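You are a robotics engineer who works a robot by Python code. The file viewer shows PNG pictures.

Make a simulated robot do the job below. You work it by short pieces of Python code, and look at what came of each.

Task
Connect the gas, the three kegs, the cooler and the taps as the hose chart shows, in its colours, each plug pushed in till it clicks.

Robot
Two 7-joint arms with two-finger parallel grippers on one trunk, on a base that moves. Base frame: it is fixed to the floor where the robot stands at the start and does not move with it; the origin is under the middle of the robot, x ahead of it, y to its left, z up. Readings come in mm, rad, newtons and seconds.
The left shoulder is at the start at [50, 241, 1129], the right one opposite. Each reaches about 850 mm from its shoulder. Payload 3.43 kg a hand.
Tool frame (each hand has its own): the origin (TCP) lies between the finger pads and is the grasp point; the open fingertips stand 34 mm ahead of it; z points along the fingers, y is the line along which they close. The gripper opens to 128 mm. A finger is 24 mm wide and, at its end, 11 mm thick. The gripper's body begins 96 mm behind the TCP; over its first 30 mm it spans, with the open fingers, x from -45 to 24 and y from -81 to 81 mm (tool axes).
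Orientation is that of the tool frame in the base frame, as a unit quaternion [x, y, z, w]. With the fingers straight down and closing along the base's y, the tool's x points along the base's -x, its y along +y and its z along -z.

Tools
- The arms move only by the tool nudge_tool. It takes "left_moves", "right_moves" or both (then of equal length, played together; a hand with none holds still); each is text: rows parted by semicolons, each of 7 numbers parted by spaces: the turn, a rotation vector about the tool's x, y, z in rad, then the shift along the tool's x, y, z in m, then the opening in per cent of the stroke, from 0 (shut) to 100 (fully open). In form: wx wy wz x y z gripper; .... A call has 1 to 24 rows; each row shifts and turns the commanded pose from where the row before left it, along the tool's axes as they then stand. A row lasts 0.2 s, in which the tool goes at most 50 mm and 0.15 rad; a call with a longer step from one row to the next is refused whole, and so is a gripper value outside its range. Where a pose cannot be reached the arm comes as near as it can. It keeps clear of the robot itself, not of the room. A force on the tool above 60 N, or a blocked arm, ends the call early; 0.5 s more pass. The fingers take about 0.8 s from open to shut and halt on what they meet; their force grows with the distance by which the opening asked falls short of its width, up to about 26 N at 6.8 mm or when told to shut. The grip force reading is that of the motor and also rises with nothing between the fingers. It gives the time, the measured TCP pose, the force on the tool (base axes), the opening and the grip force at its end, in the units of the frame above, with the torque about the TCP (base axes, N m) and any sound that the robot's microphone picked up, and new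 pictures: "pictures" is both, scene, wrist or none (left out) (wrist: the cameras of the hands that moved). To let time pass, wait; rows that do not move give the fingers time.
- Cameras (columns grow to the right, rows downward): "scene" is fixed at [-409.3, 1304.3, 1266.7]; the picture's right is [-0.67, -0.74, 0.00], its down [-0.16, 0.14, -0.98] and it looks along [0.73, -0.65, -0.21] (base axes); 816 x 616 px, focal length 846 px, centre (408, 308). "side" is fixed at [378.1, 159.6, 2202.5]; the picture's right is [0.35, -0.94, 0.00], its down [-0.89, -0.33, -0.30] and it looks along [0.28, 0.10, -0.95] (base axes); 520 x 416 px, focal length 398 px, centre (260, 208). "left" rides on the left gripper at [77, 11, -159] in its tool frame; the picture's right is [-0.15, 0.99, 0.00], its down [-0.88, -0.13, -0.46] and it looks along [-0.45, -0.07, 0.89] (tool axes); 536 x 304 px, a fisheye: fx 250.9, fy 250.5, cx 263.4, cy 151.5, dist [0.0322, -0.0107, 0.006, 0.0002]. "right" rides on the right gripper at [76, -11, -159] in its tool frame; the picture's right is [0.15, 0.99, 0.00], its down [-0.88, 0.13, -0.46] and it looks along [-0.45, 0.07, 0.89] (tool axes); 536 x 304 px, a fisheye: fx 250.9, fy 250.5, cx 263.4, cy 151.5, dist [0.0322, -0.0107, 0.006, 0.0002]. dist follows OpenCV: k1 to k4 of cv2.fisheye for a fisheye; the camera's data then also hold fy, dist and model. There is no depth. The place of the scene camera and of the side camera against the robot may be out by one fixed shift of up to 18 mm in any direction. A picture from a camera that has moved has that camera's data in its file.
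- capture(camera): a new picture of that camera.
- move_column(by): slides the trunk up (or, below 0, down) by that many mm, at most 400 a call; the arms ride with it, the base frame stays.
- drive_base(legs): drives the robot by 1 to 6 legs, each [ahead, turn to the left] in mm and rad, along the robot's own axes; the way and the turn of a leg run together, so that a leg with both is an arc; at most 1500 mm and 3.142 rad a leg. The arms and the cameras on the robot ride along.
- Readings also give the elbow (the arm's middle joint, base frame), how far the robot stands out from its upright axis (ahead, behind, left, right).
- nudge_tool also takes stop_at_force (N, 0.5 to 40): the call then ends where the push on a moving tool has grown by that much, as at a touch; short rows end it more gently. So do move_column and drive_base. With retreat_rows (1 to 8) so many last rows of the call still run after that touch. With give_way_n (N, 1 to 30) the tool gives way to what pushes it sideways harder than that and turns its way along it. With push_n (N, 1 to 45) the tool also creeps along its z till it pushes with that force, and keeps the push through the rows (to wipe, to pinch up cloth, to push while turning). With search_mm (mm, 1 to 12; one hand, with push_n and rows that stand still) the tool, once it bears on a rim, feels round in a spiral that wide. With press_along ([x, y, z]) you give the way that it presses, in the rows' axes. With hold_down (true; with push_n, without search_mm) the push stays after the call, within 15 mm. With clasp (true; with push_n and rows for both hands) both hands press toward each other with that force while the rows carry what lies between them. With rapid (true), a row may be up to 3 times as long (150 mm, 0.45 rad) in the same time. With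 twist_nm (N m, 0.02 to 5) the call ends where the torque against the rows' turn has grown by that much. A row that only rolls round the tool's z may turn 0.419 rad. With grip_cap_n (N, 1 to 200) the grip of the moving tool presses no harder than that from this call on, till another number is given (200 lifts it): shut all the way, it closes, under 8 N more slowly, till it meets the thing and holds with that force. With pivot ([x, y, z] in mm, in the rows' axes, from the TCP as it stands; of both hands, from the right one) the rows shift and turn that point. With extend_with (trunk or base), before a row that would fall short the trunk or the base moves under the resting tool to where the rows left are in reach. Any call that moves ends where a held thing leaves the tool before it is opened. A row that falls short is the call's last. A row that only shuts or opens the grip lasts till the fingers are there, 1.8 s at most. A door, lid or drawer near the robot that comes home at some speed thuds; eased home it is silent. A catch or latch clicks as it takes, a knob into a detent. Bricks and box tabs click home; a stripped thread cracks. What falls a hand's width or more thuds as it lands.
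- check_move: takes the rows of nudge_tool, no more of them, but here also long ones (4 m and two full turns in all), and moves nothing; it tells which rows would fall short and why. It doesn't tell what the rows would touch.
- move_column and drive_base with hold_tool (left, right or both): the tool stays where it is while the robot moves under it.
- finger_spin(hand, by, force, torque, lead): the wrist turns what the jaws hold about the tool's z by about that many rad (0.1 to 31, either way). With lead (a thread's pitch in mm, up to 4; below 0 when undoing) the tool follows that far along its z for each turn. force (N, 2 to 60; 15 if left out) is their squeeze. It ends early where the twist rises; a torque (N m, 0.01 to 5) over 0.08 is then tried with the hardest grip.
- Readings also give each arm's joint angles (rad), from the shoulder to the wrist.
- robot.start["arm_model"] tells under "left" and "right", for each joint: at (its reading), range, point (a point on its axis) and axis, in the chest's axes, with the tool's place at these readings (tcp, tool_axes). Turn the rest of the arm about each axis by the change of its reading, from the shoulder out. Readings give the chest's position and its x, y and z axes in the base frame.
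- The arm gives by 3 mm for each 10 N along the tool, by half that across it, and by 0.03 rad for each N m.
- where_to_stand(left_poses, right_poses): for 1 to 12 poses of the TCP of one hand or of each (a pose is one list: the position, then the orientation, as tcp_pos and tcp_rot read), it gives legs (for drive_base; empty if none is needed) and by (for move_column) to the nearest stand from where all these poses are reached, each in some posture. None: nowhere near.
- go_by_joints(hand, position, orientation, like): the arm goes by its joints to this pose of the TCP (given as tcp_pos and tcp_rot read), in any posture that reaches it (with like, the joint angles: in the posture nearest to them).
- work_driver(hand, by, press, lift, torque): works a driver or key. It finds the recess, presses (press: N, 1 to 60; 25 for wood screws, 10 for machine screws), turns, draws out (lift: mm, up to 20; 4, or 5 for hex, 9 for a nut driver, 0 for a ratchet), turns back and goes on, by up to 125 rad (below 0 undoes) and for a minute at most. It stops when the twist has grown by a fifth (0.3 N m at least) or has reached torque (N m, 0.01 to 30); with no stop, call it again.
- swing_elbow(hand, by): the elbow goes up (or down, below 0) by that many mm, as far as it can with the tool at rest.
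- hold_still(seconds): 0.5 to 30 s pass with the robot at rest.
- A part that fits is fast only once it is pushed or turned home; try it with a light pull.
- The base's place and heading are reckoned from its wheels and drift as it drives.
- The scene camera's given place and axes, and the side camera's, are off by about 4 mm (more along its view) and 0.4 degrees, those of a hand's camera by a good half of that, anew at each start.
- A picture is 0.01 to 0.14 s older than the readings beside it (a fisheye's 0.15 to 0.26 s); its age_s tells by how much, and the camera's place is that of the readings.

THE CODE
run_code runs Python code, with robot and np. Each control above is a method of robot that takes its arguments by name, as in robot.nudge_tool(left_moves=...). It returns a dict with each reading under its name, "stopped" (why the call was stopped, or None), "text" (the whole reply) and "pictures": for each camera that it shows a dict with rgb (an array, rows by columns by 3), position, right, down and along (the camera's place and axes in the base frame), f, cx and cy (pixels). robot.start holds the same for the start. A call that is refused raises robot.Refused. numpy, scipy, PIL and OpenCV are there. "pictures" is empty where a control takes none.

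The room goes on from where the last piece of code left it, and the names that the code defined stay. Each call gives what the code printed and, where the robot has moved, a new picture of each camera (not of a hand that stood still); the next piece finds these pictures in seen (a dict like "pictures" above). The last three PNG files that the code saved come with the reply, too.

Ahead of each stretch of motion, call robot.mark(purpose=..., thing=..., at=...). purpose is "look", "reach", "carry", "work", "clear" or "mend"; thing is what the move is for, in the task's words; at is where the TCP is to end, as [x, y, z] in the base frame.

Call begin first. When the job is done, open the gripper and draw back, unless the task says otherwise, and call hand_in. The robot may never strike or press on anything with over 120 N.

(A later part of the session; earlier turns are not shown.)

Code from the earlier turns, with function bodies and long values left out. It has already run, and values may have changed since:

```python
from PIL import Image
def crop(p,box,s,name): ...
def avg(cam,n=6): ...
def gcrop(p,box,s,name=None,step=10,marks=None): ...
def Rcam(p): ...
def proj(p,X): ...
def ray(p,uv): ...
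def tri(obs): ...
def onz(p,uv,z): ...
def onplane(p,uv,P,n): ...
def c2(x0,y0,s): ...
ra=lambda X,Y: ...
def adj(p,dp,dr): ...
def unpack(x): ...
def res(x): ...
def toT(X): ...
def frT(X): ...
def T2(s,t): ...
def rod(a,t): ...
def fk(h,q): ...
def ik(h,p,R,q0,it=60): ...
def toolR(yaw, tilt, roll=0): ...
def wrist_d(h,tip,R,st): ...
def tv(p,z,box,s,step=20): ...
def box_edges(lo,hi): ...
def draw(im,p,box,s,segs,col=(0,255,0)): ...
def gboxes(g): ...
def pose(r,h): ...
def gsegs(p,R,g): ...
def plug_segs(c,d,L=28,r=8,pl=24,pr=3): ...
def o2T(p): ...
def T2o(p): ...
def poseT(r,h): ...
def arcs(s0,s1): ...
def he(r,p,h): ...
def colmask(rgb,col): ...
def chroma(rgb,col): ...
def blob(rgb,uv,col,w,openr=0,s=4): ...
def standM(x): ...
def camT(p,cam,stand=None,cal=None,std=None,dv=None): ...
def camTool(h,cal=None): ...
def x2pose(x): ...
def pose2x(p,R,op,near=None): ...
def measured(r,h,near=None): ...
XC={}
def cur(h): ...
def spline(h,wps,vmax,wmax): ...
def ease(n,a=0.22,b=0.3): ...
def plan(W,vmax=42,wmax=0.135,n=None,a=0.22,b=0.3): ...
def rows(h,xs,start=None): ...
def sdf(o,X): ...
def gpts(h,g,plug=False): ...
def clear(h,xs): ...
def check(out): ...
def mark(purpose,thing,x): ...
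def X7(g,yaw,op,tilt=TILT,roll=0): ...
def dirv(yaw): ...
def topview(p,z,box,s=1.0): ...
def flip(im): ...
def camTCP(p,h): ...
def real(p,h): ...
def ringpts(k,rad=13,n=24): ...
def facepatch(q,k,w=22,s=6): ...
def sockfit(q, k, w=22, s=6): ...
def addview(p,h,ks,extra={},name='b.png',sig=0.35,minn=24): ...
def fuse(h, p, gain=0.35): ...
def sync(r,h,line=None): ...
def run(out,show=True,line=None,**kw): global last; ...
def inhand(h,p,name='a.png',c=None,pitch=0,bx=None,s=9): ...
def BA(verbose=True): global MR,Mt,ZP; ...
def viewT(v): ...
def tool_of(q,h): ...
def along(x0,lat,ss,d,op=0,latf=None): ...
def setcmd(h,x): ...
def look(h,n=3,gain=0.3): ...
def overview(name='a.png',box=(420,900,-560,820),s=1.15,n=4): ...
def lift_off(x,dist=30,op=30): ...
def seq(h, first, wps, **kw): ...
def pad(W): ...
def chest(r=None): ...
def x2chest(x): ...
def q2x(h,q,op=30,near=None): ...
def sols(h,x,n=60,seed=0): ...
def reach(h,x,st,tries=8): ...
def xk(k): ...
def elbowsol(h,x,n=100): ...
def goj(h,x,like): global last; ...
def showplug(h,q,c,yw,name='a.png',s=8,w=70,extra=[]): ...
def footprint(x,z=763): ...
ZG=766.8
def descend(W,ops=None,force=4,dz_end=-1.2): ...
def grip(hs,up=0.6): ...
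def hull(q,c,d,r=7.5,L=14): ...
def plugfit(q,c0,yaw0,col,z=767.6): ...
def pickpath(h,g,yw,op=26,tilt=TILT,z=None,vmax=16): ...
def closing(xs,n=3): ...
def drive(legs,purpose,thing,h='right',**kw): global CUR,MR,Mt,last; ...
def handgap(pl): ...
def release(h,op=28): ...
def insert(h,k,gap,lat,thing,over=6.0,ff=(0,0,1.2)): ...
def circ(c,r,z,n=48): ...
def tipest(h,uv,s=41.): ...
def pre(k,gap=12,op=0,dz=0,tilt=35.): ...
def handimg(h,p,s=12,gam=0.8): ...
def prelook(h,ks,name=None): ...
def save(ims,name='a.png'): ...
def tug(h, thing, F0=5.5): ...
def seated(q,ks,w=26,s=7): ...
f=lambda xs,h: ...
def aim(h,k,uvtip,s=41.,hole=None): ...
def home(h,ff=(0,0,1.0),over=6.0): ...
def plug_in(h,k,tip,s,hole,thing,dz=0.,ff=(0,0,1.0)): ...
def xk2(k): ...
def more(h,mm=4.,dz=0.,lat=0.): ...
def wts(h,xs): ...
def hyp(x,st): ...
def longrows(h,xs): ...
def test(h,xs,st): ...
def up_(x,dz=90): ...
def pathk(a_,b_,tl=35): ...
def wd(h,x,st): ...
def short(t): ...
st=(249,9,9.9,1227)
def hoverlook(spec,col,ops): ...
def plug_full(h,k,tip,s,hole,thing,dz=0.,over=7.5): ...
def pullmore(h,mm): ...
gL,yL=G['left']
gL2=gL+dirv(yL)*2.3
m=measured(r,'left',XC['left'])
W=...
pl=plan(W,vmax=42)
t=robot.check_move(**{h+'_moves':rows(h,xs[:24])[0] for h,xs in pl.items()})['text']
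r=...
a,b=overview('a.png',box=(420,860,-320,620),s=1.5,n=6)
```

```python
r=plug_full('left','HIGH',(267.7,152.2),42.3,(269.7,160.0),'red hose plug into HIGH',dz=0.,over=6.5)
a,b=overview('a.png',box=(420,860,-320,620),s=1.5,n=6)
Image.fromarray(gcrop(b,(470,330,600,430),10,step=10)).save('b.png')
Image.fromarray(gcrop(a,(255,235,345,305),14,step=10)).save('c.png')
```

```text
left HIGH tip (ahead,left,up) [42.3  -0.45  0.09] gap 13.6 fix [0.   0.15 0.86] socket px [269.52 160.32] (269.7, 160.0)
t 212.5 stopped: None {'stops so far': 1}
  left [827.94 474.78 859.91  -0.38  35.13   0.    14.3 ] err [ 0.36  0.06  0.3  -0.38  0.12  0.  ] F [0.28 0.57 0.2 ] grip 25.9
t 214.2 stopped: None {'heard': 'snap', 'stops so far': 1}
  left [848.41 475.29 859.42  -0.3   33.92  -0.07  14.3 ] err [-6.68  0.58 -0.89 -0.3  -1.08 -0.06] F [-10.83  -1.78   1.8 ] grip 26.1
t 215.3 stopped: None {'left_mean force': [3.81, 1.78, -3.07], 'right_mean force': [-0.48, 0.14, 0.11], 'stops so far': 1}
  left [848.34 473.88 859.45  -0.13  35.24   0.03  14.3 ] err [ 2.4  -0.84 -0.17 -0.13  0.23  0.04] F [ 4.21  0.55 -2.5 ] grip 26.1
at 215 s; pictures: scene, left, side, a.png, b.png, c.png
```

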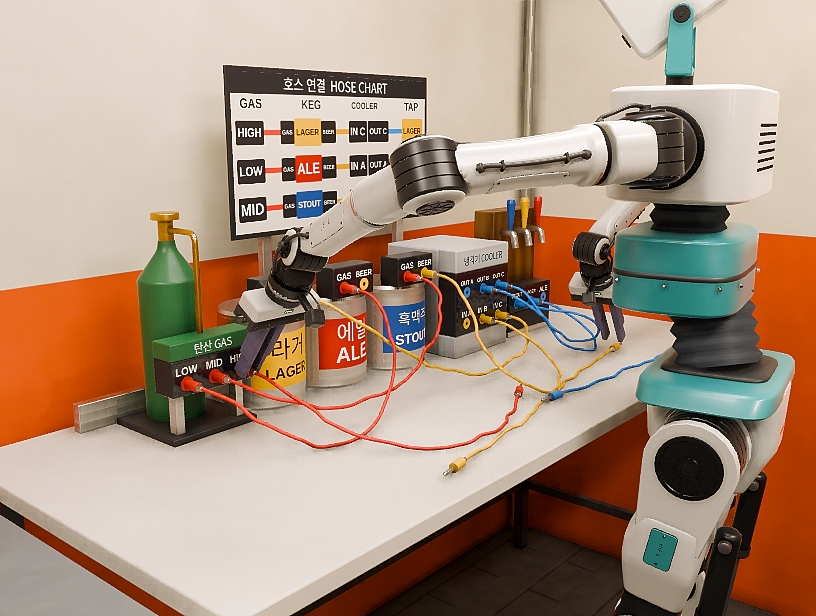

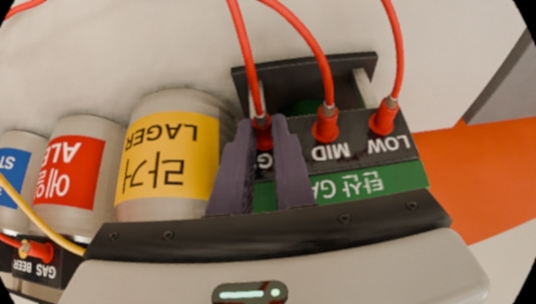

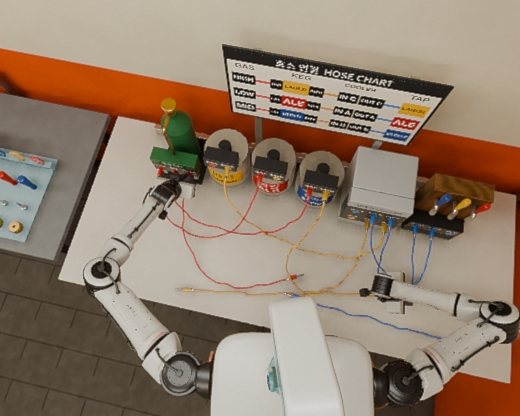

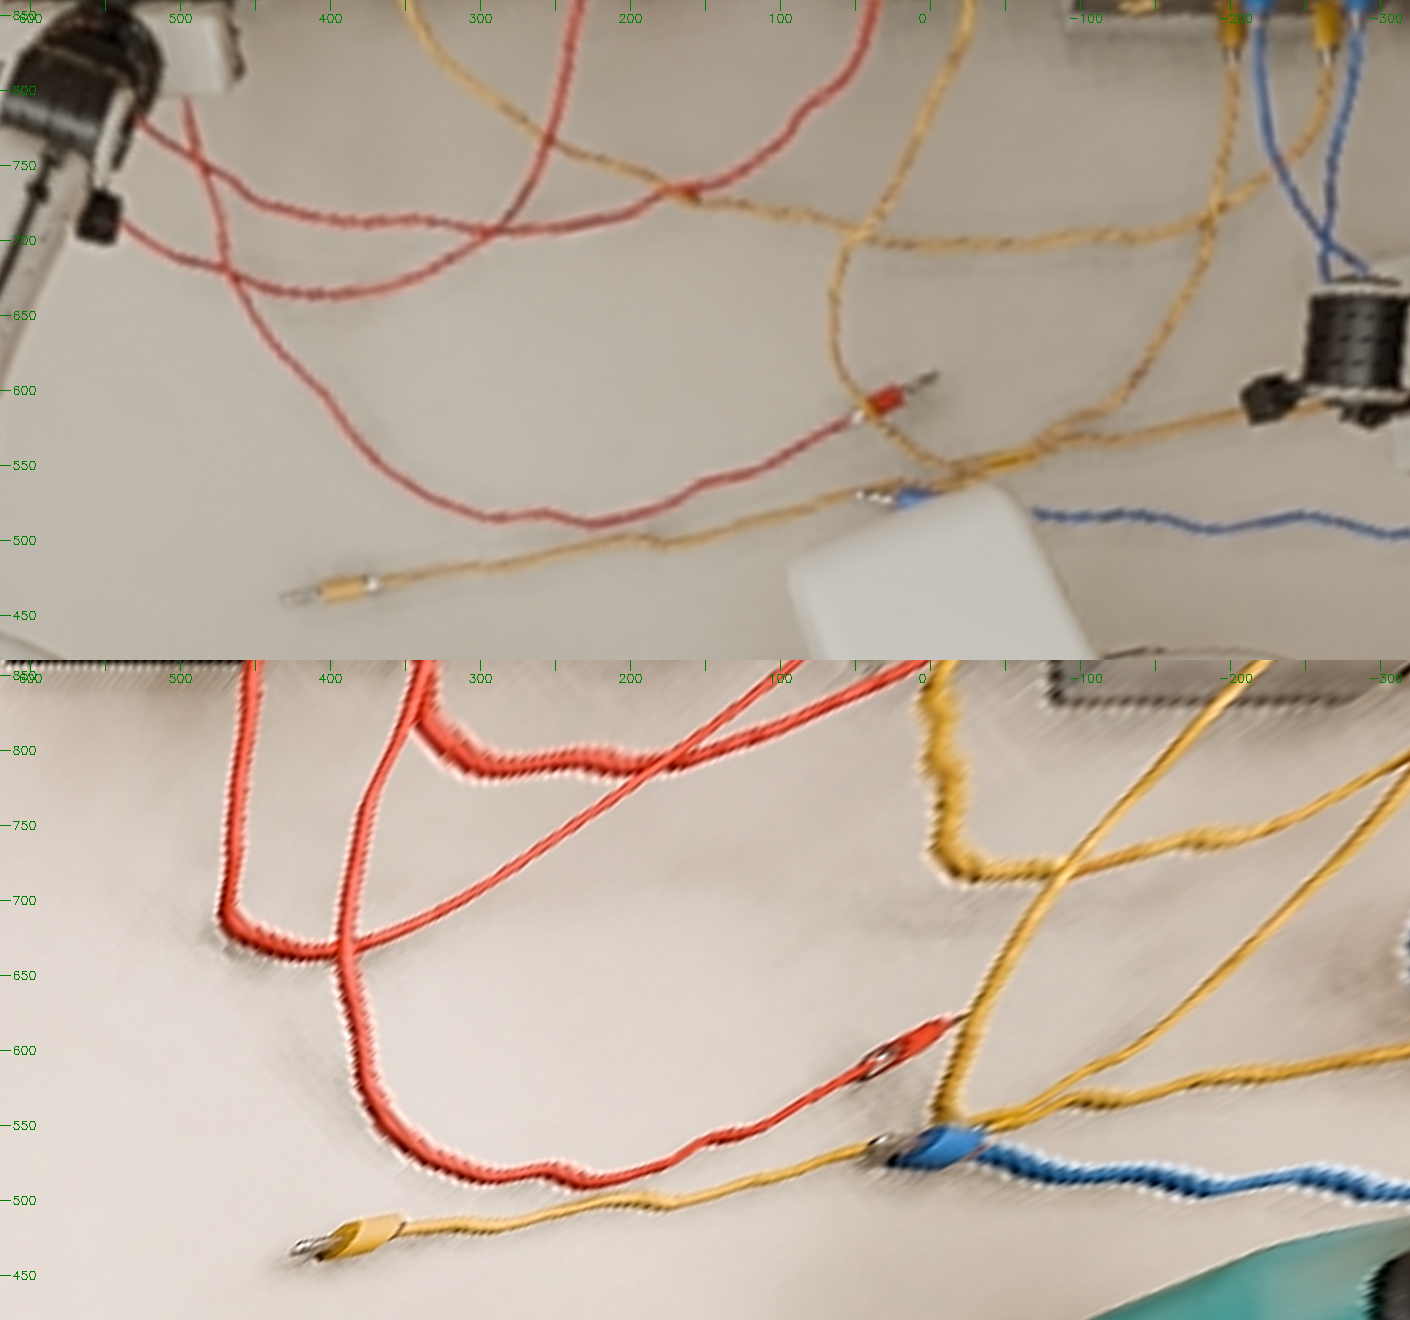

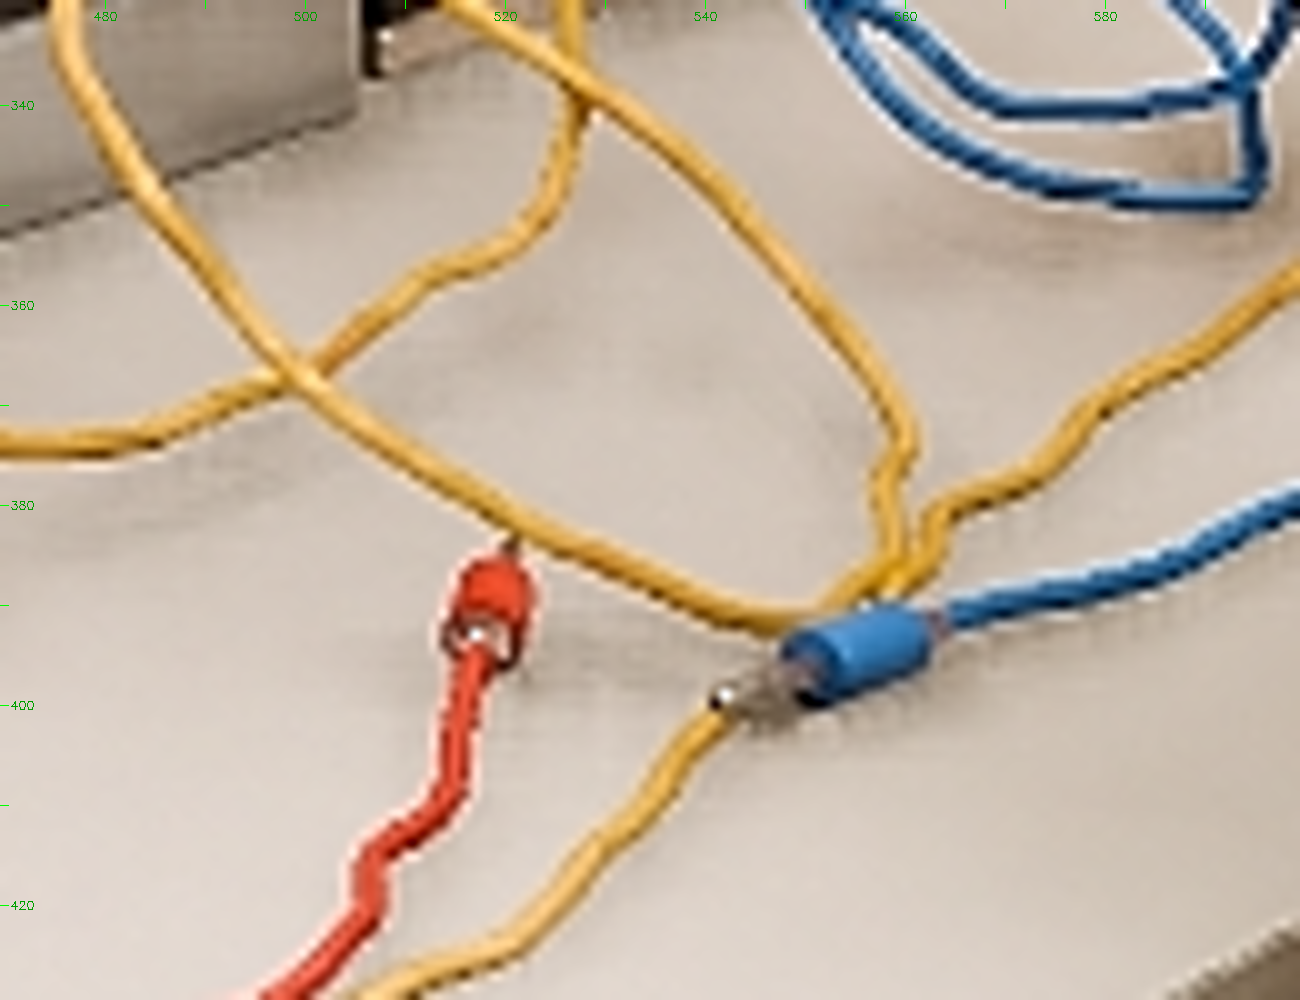

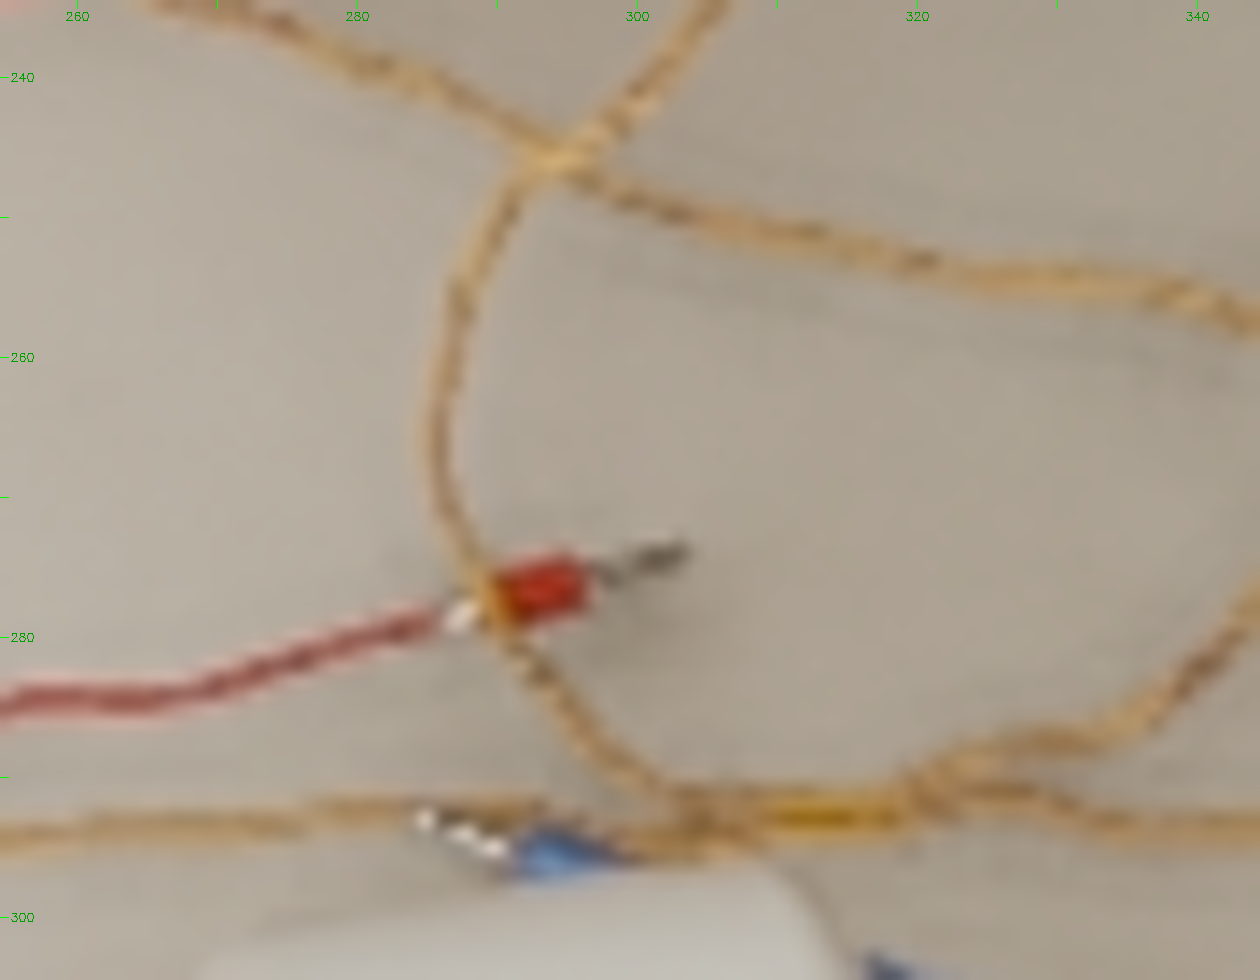

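```python
sc=np.array([(476,330),(476.5,335),(480,342),(486,351),(493,360),(499.5,367),(510,375),(521,381.5),(530,386),(540,390),(546,391.8),(551,391.5),(556,387),(558.5,382),(558,377.5),(560,373),(557,366),(551,359),(541,348),(528,338.5),(515,330.5)],float)
sd=np.array([(305,235),(300,241.5),(294.3,246),(290.5,250),(287.5,256),(286,262),(285.8,267),(286.8,272),(289.5,277.5),(293,283),(297,287.5),(301,290.5),(307,292),(314,292.5),(320,290.5),(326,287.5),(335,286),(341,281)],float)
tt=np.linspace(0,len(sc)-1,600); scd=np.c_[np.interp(tt,range(len(sc)),sc[:,0]),np.interp(tt,range(len(sc)),sc[:,1])]
Y2=[]
for uv in sd:
    best=None
    for z in np.arange(760,960,0.5):
        X=onz(a,uv,z); X=np.ravel(X); pp=proj(b,X)[0]; e=np.linalg.norm(scd-pp,axis=1).min()
        if best is None or e<best[0]: best=(e,X)
    Y2.append(best[1]); print(uv,best[1].round(1),round(best[0],2))
Y2=np.array(Y2)
print('plug',onz(a,(292.6,276.8),768),onz(b,(518.4,390.6),768),'tip',onz(a,(303.3,274),768))
```

```text
[305. 235.] [726.2  22.8 868. ] 10.64
[300.  241.5] [699.3  35.4 871.5] 3.2
[294.3 246. ] [679.9  51.4 871.5] 0.06
[290.5 250. ] [665.9  61.  860.5] 0.05
[287.5 256. ] [646.4  66.5 845. ] 0.1
[286. 262.] [627.9  67.  828.5] 0.09
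[285.8 267. ] [612.8  63.9 816. ] 0.15
[286.8 272. ] [598.3  56.7 804.5] 0.1
[289.5 277.5] [571.1  46.9 879.5] 0.1
[293. 283.] [568.8  27.  780.5] 0.14
[297.  287.5] [548.4  14.6 847.5] 0.03
[301.  290.5] [551.   -6.6 765.5] 0.1
[307. 292.] [550.4 -28.2 766.5] 0.1
[314.  292.5] [551.  -49.9 792.5] 0.4
[320.  290.5] [563.1 -69.9 785.5] 0.08
[326.  287.5] [577.7 -88.5 786. ] 0.05
[335. 286.] [ 592.3 -121.2  768. ] 0.09
[341. 281.] [ 612.6 -137.5  778.5] 0.09
plug [591.6   31.91 768.  ] [593.25  31.61 768.  ] tip [609.66  -3.58 768.  ]
at 215 s; pictures: none, as the robot has not moved
```

```python
gl=np.array([592.4,31.7,768.]); yl=-63.; d_=dirv(yl)
hl=X7(gl-d_*46+[0,0,22],yl,26)
rl=release('left')
L=seq('left',rl,[lift_off(rl[-1],36,28),X7([735,400,925],-10,27),X7([620,210,900],-42,26),X7(gl-d_*78+[0,0,66],-60,26),hl])
rest=[X7(gl-d_*30+[0,0,3],yl,26),X7(gl+d_*2,yl,26),X7(gl-d_*62+[0,0,8],yl,0),X7([590,130,850],-52,0),X7([680,230,985],-25,0),X7([760,365,985],-4,0),pre('LG',14),pre('LG',-34)]
check({'left':L}); print(handgap({'left':L}))
print(short(robot.check_move(left_moves=longrows('left',list(L[3::3])+[hl]+rest))['text']),[wd('left',x,st) for x in rest])
```

```text
left 19 rows {'finger': (6.5, 'gaspanel', 0), 'body': (76.1, 'headL', 0), 'cam': (174.8, 'gaspanel', 1)}
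every row is in reach
245.4
OK [349, 367, 331, 284, 287, 370, 425, 471]
at 215 s; pictures: scene, side
```

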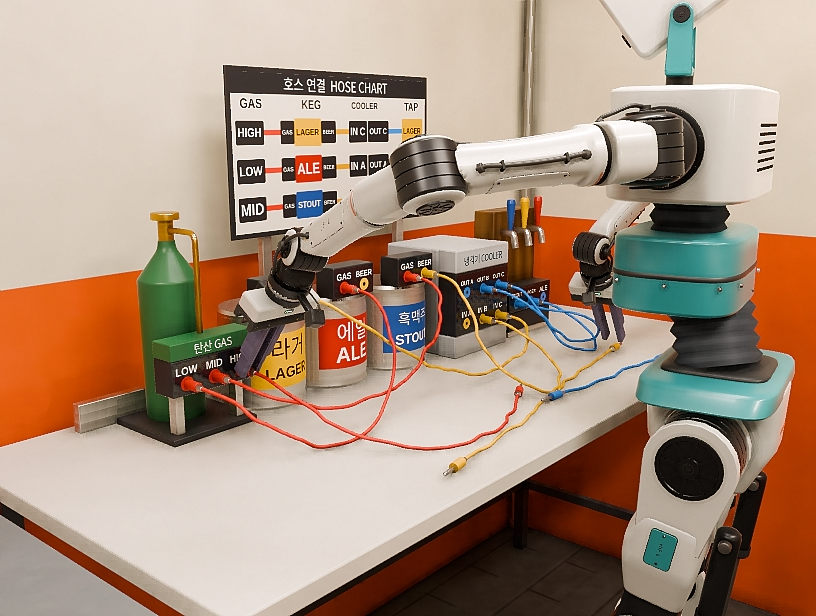

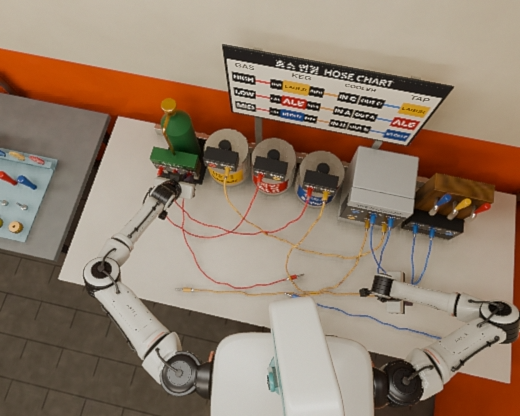

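```python
mark('clear','red hose plug in HIGH',L[1]); run({'left':L[:2]})
mark('reach','red hose for HIGH to LAGER gas',L[-1]); r=run({'left':L[2:]})
p,q=look('left'); g,yw=plugfit(q,gl,yl,'R')
showplug('left',q,g,yw,name='a.png',w=70,s=7,extra=footprint(X7(g,yw,26)))
Image.fromarray(q['rgb'].astype(np.uint8)).resize((1340,760),Image.LANCZOS).save('b.png')
```

```text
t 216.7 stopped: None {'left_mean force': [0.54, 0.6, -1.2], 'right_mean force': [0.03, -0.09, 0.04], 'stops so far': 1}
  left [847.39 474.31 859.75  -0.13  35.24   0.03  28.6 ] err [ 1.45 -0.41  0.13 -0.13  0.23  0.04] F [0.42 0.15 1.  ] grip 0.0
t 221.2 stopped: None {'stops so far': 1}
  left [571.79  73.53 789.24 -63.01  34.91   0.07  26.5 ] err [ 0.27  0.84 -0.76 -0.01 -0.09  0.07] F [ 0.65 -0.39  0.5 ] grip 0.1
plug [589.54  34.12 -62.55] score 39.9
box (np.int64(194), np.int64(63), np.int64(334), np.int64(203)) scale 7
at 221 s; pictures: scene, left, side, a.png, b.png
```

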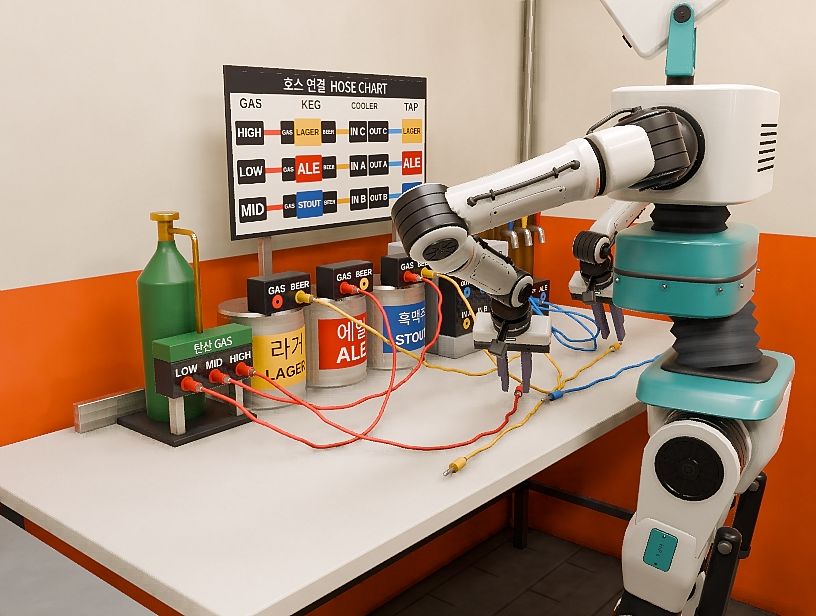

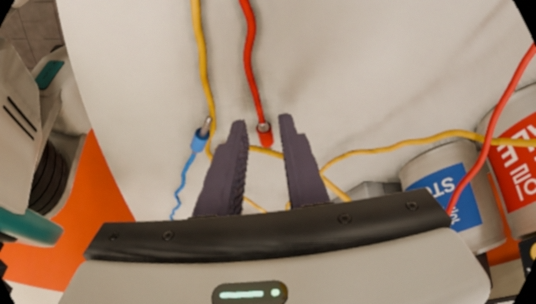

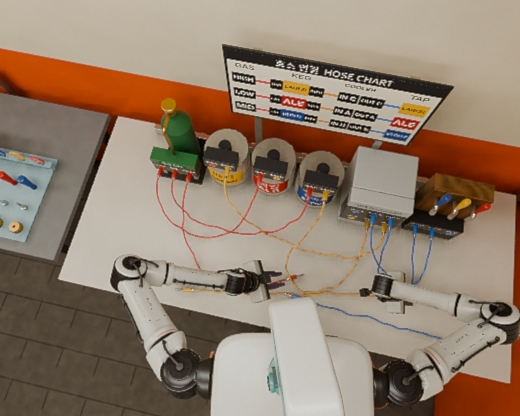

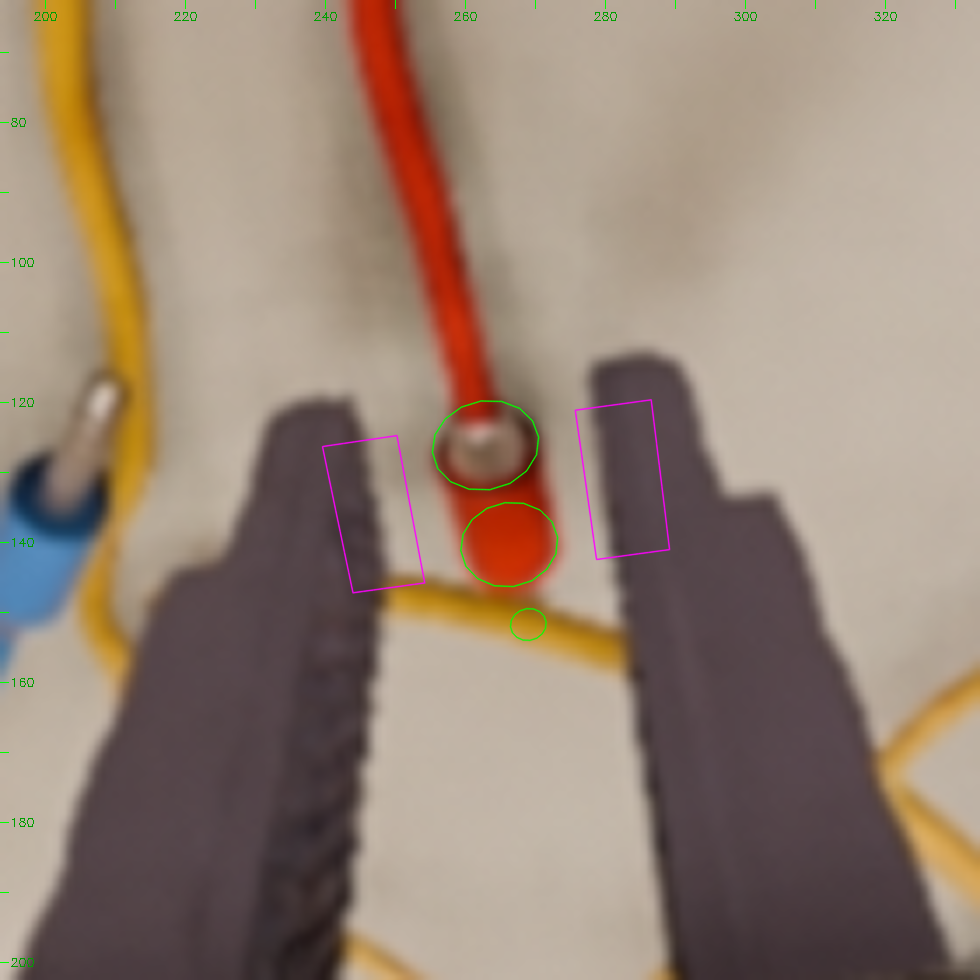

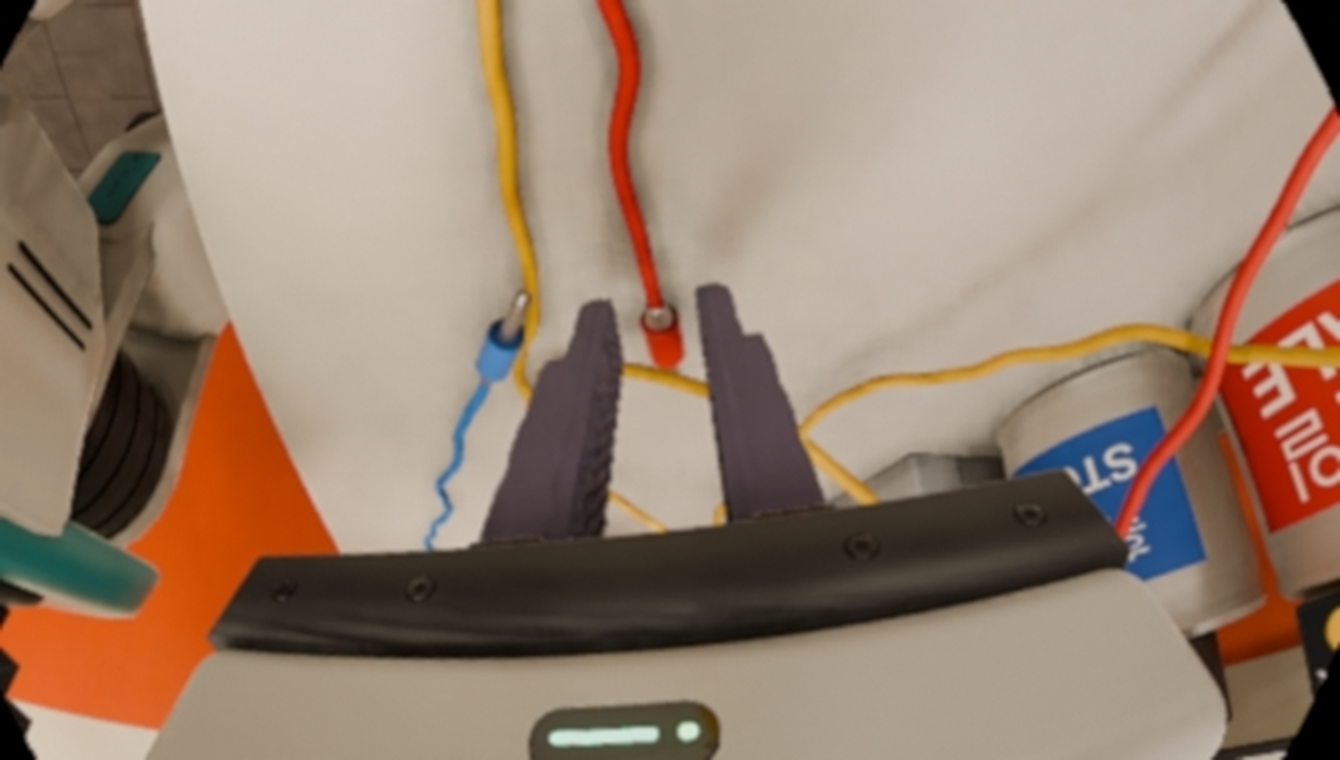

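```python
d_=dirv(yw); g2=g+d_*3.0; g2[2]=ZG
xs=np.array([X7(g2+d_*s_+[0,0,z_],yw,26) for s_,z_ in ((-42,16),(-35,8),(-27,4),(-18,3),(-9,2.5),(-2.5,1.8),(0,0.8),(0,-0.5),(0,-0.5))])
mark('reach','red hose for HIGH to LAGER gas',xs[-1]); r=run({'left':xs},stop_at_force=4,line=[0,0,1])
p,q=look('left',gain=0); save([handimg('left',p)],'a.png'); print(XC['left'])
```

```text
t 224.5 stopped: stopped in row 9 (left hand): the force on the tool changed by as much as was asked; the commanded pose now lies on the row's line, as far along as the tool got {'stops so far': 1}
  left [589.43  33.35 766.67 -62.6   34.68   0.21  26.5 ] err [-1.49  1.9   0.37 -0.05 -0.32  0.21] F [-0.3   0.75  0.4 ] grip 0.0
left nominal tip [268.   151.46]
[590.92  31.45 767.21 -62.55  35.     0.    26.  ]
at 225 s; pictures: scene, left, side, a.png
```

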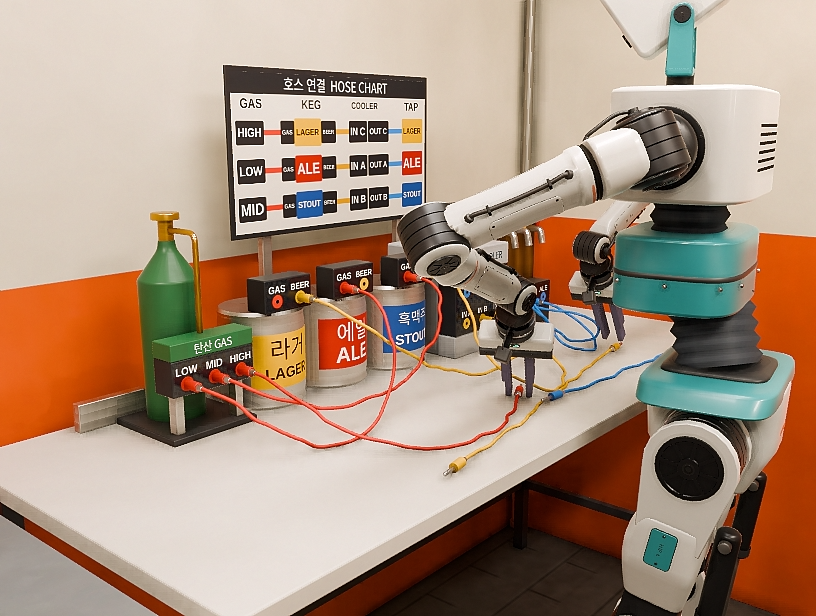

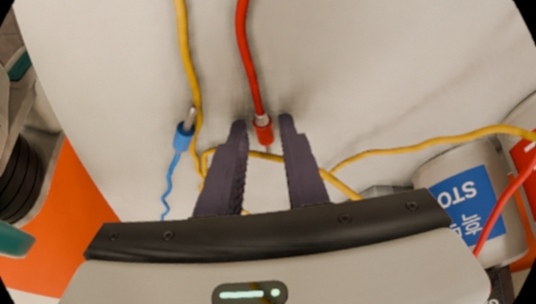

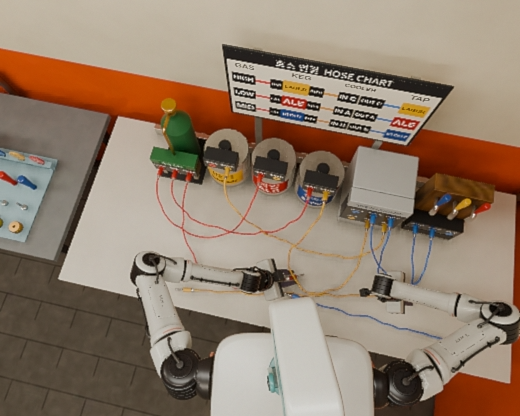

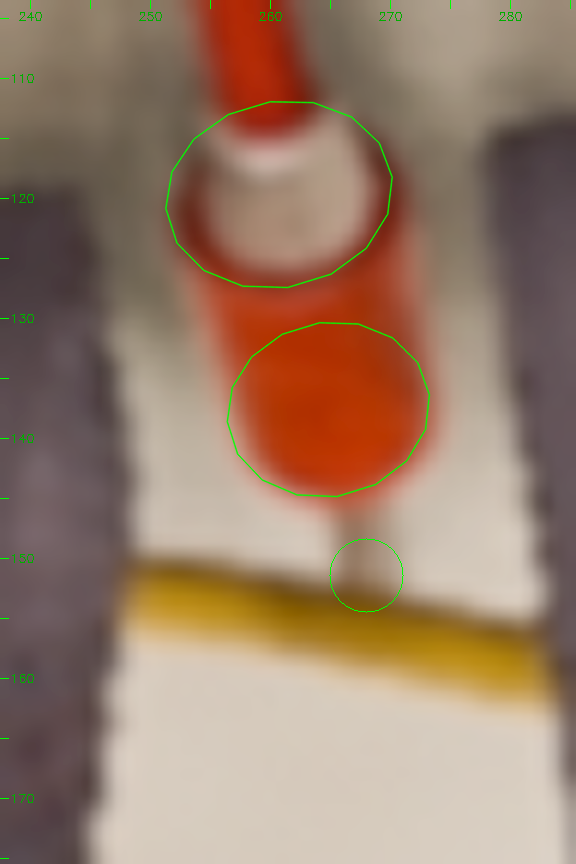

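```python
x=cur('left'); x[6]=0; r=run({'left':np.array([x]*3)})
p,q=look('left',gain=0); i1=handimg('left',p)
if 13.5<r['left_finger_gap']<15.2:
    x=cur('left'); g0=x[:3].copy()
    W={'left':[X7(g0-d_*30+[0,0,5],yw,0),X7(g0-d_*66+[0,0,14],yw,0),X7([590,135,855],-52,0),X7([680,235,985],-25,0),X7([760,365,985],-4,0),pre('LG',14)]}
    pl=plan(W,vmax=40); check(pl)
    t=robot.check_move(**{h+'_moves':rows(h,xs[:24])[0] for h,xs in pl.items()})['text']
    if 'every row' in t:
        mark('carry','red hose for HIGH to LAGER gas',pl['left'][-1]); r=run(pl)
        il=prelook('left',['LG']); BA(); save([i1,il],'a.png')
```

```text
t 226.5 stopped: None {'left_mean force': [-0.14, 0.25, 0.11], 'right_mean force': [0.02, -0.16, -0.05], 'stops so far': 1}
  left [589.85  32.19 768.09 -62.44  34.76   0.21  14.9 ] err [-1.07  0.73  0.88  0.11 -0.24  0.21] F [0.21 0.07 0.  ] grip 24.2
left nominal tip [268.   151.46]
left 18 rows {'finger': (46.2, 'headL', 17), 'body': (135.5, 'pipe', 17), 'cam': (221.3, 'headL', 17)}
every row is in reach
t 231.2 stopped: None {'stops so far': 1}
  left [814.73 380.7  961.45   0.64  34.92   0.18  14.9 ] err [-1.34  0.52  2.19 -0.06 -0.08  0.18] F [-0.44 -1.05  0.5 ] grip 23.8
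  LG (array([-0.03, -1.59]), np.float64(12.16), 29)
left nominal tip [268.   151.46]
cost 76.9 n 832 ZP 769.05 dv [ 0.37  0.01  0.8  -0.02 -0.76  0.02]
left [ 1.09 -0.74 -1.4  -2.11  0.12 -3.79]
right [-0.53  0.48 -0.53 -1.9   3.3   0.8 ]
{0: array([0., 0., 0.]), 1: array([-3.12, -1.02,  0.04]), 2: array([0., 0., 0.]), 3: array([-4.26, -1.8 , -3.6 ]), 4: array([-4.  , -1.15, -3.43]), 5: array([-2.48, -3.5 ,  1.24])}
at 231 s; pictures: scene, left, side, a.png
```

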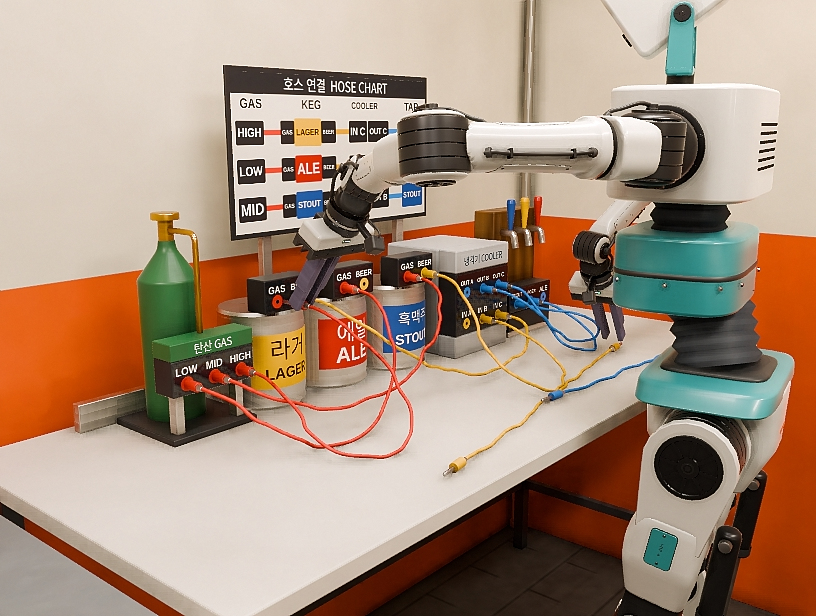

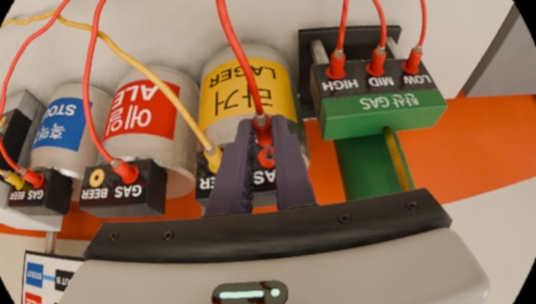

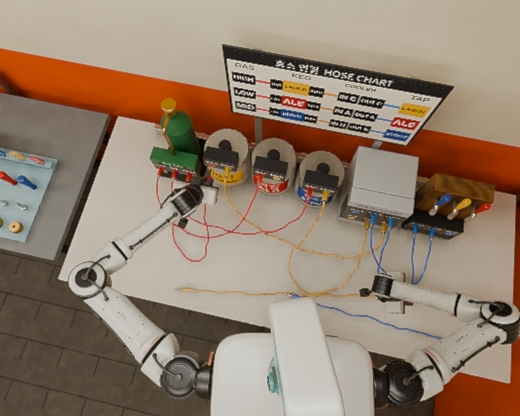

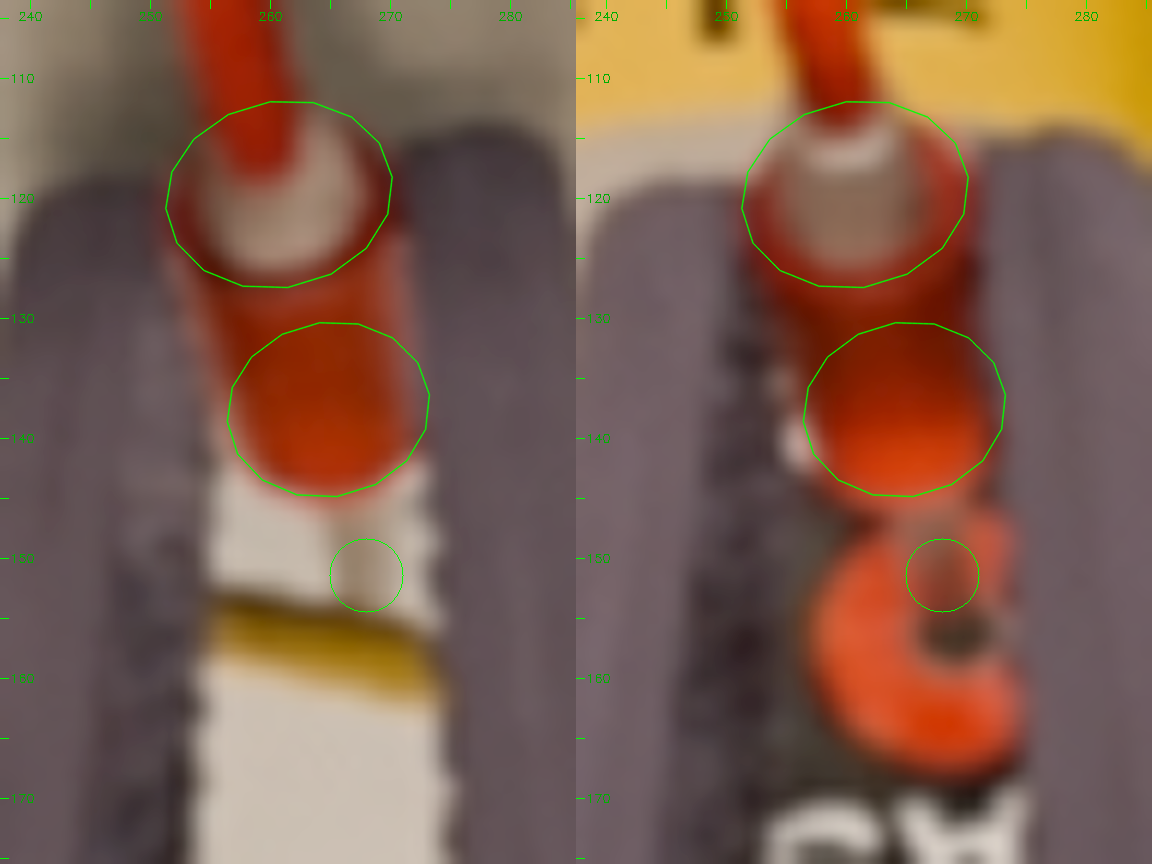

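```python
r=plug_full('left','LG',(267.8,152.6),42.5,(269.0,155.8),'red hose plug into LAGER gas',dz=0.,over=6.8)
a,b=overview('a.png',box=(420,860,-560,620),s=1.25,n=6)
Image.fromarray(gcrop(b,(480,330,640,430),9,step=10)).save('b.png')
```

```text
left LG tip (ahead,left,up) [42.5  -0.4   0.46] gap 12.4 fix [ 0.   -0.04 -3.52] socket px [269.   156.81] (269.0, 155.8)
t 232.8 stopped: None {'stops so far': 1}
  left [837.66 379.16 958.73   0.49  34.89   0.21  14.9 ] err [ 0.31 -1.49  2.17 -0.2  -0.09  0.18] F [0.76 0.4  0.8 ] grip 23.2
t 234.5 stopped: None {'heard': 'snap', 'stops so far': 1}
  left [859.59 380.4  959.28   0.57  34.41   0.1   14.9 ] err [-5.56 -0.59  2.02 -0.12 -0.57  0.07] F [-11.98  -1.32   2.  ] grip 23.4
t 235.6 stopped: None {'left_mean force': [3.3, 0.19, 0.14], 'right_mean force': [0.09, 0.24, -0.11], 'stops so far': 1}
  left [858.89 380.82 958.51   0.57  35.13   0.05  14.9 ] err [ 1.86 -0.07  1.95 -0.12  0.15  0.02] F [ 3.38 -0.35  0.3 ] grip 24.3
at 236 s; pictures: scene, left, side, a.png, b.png
```

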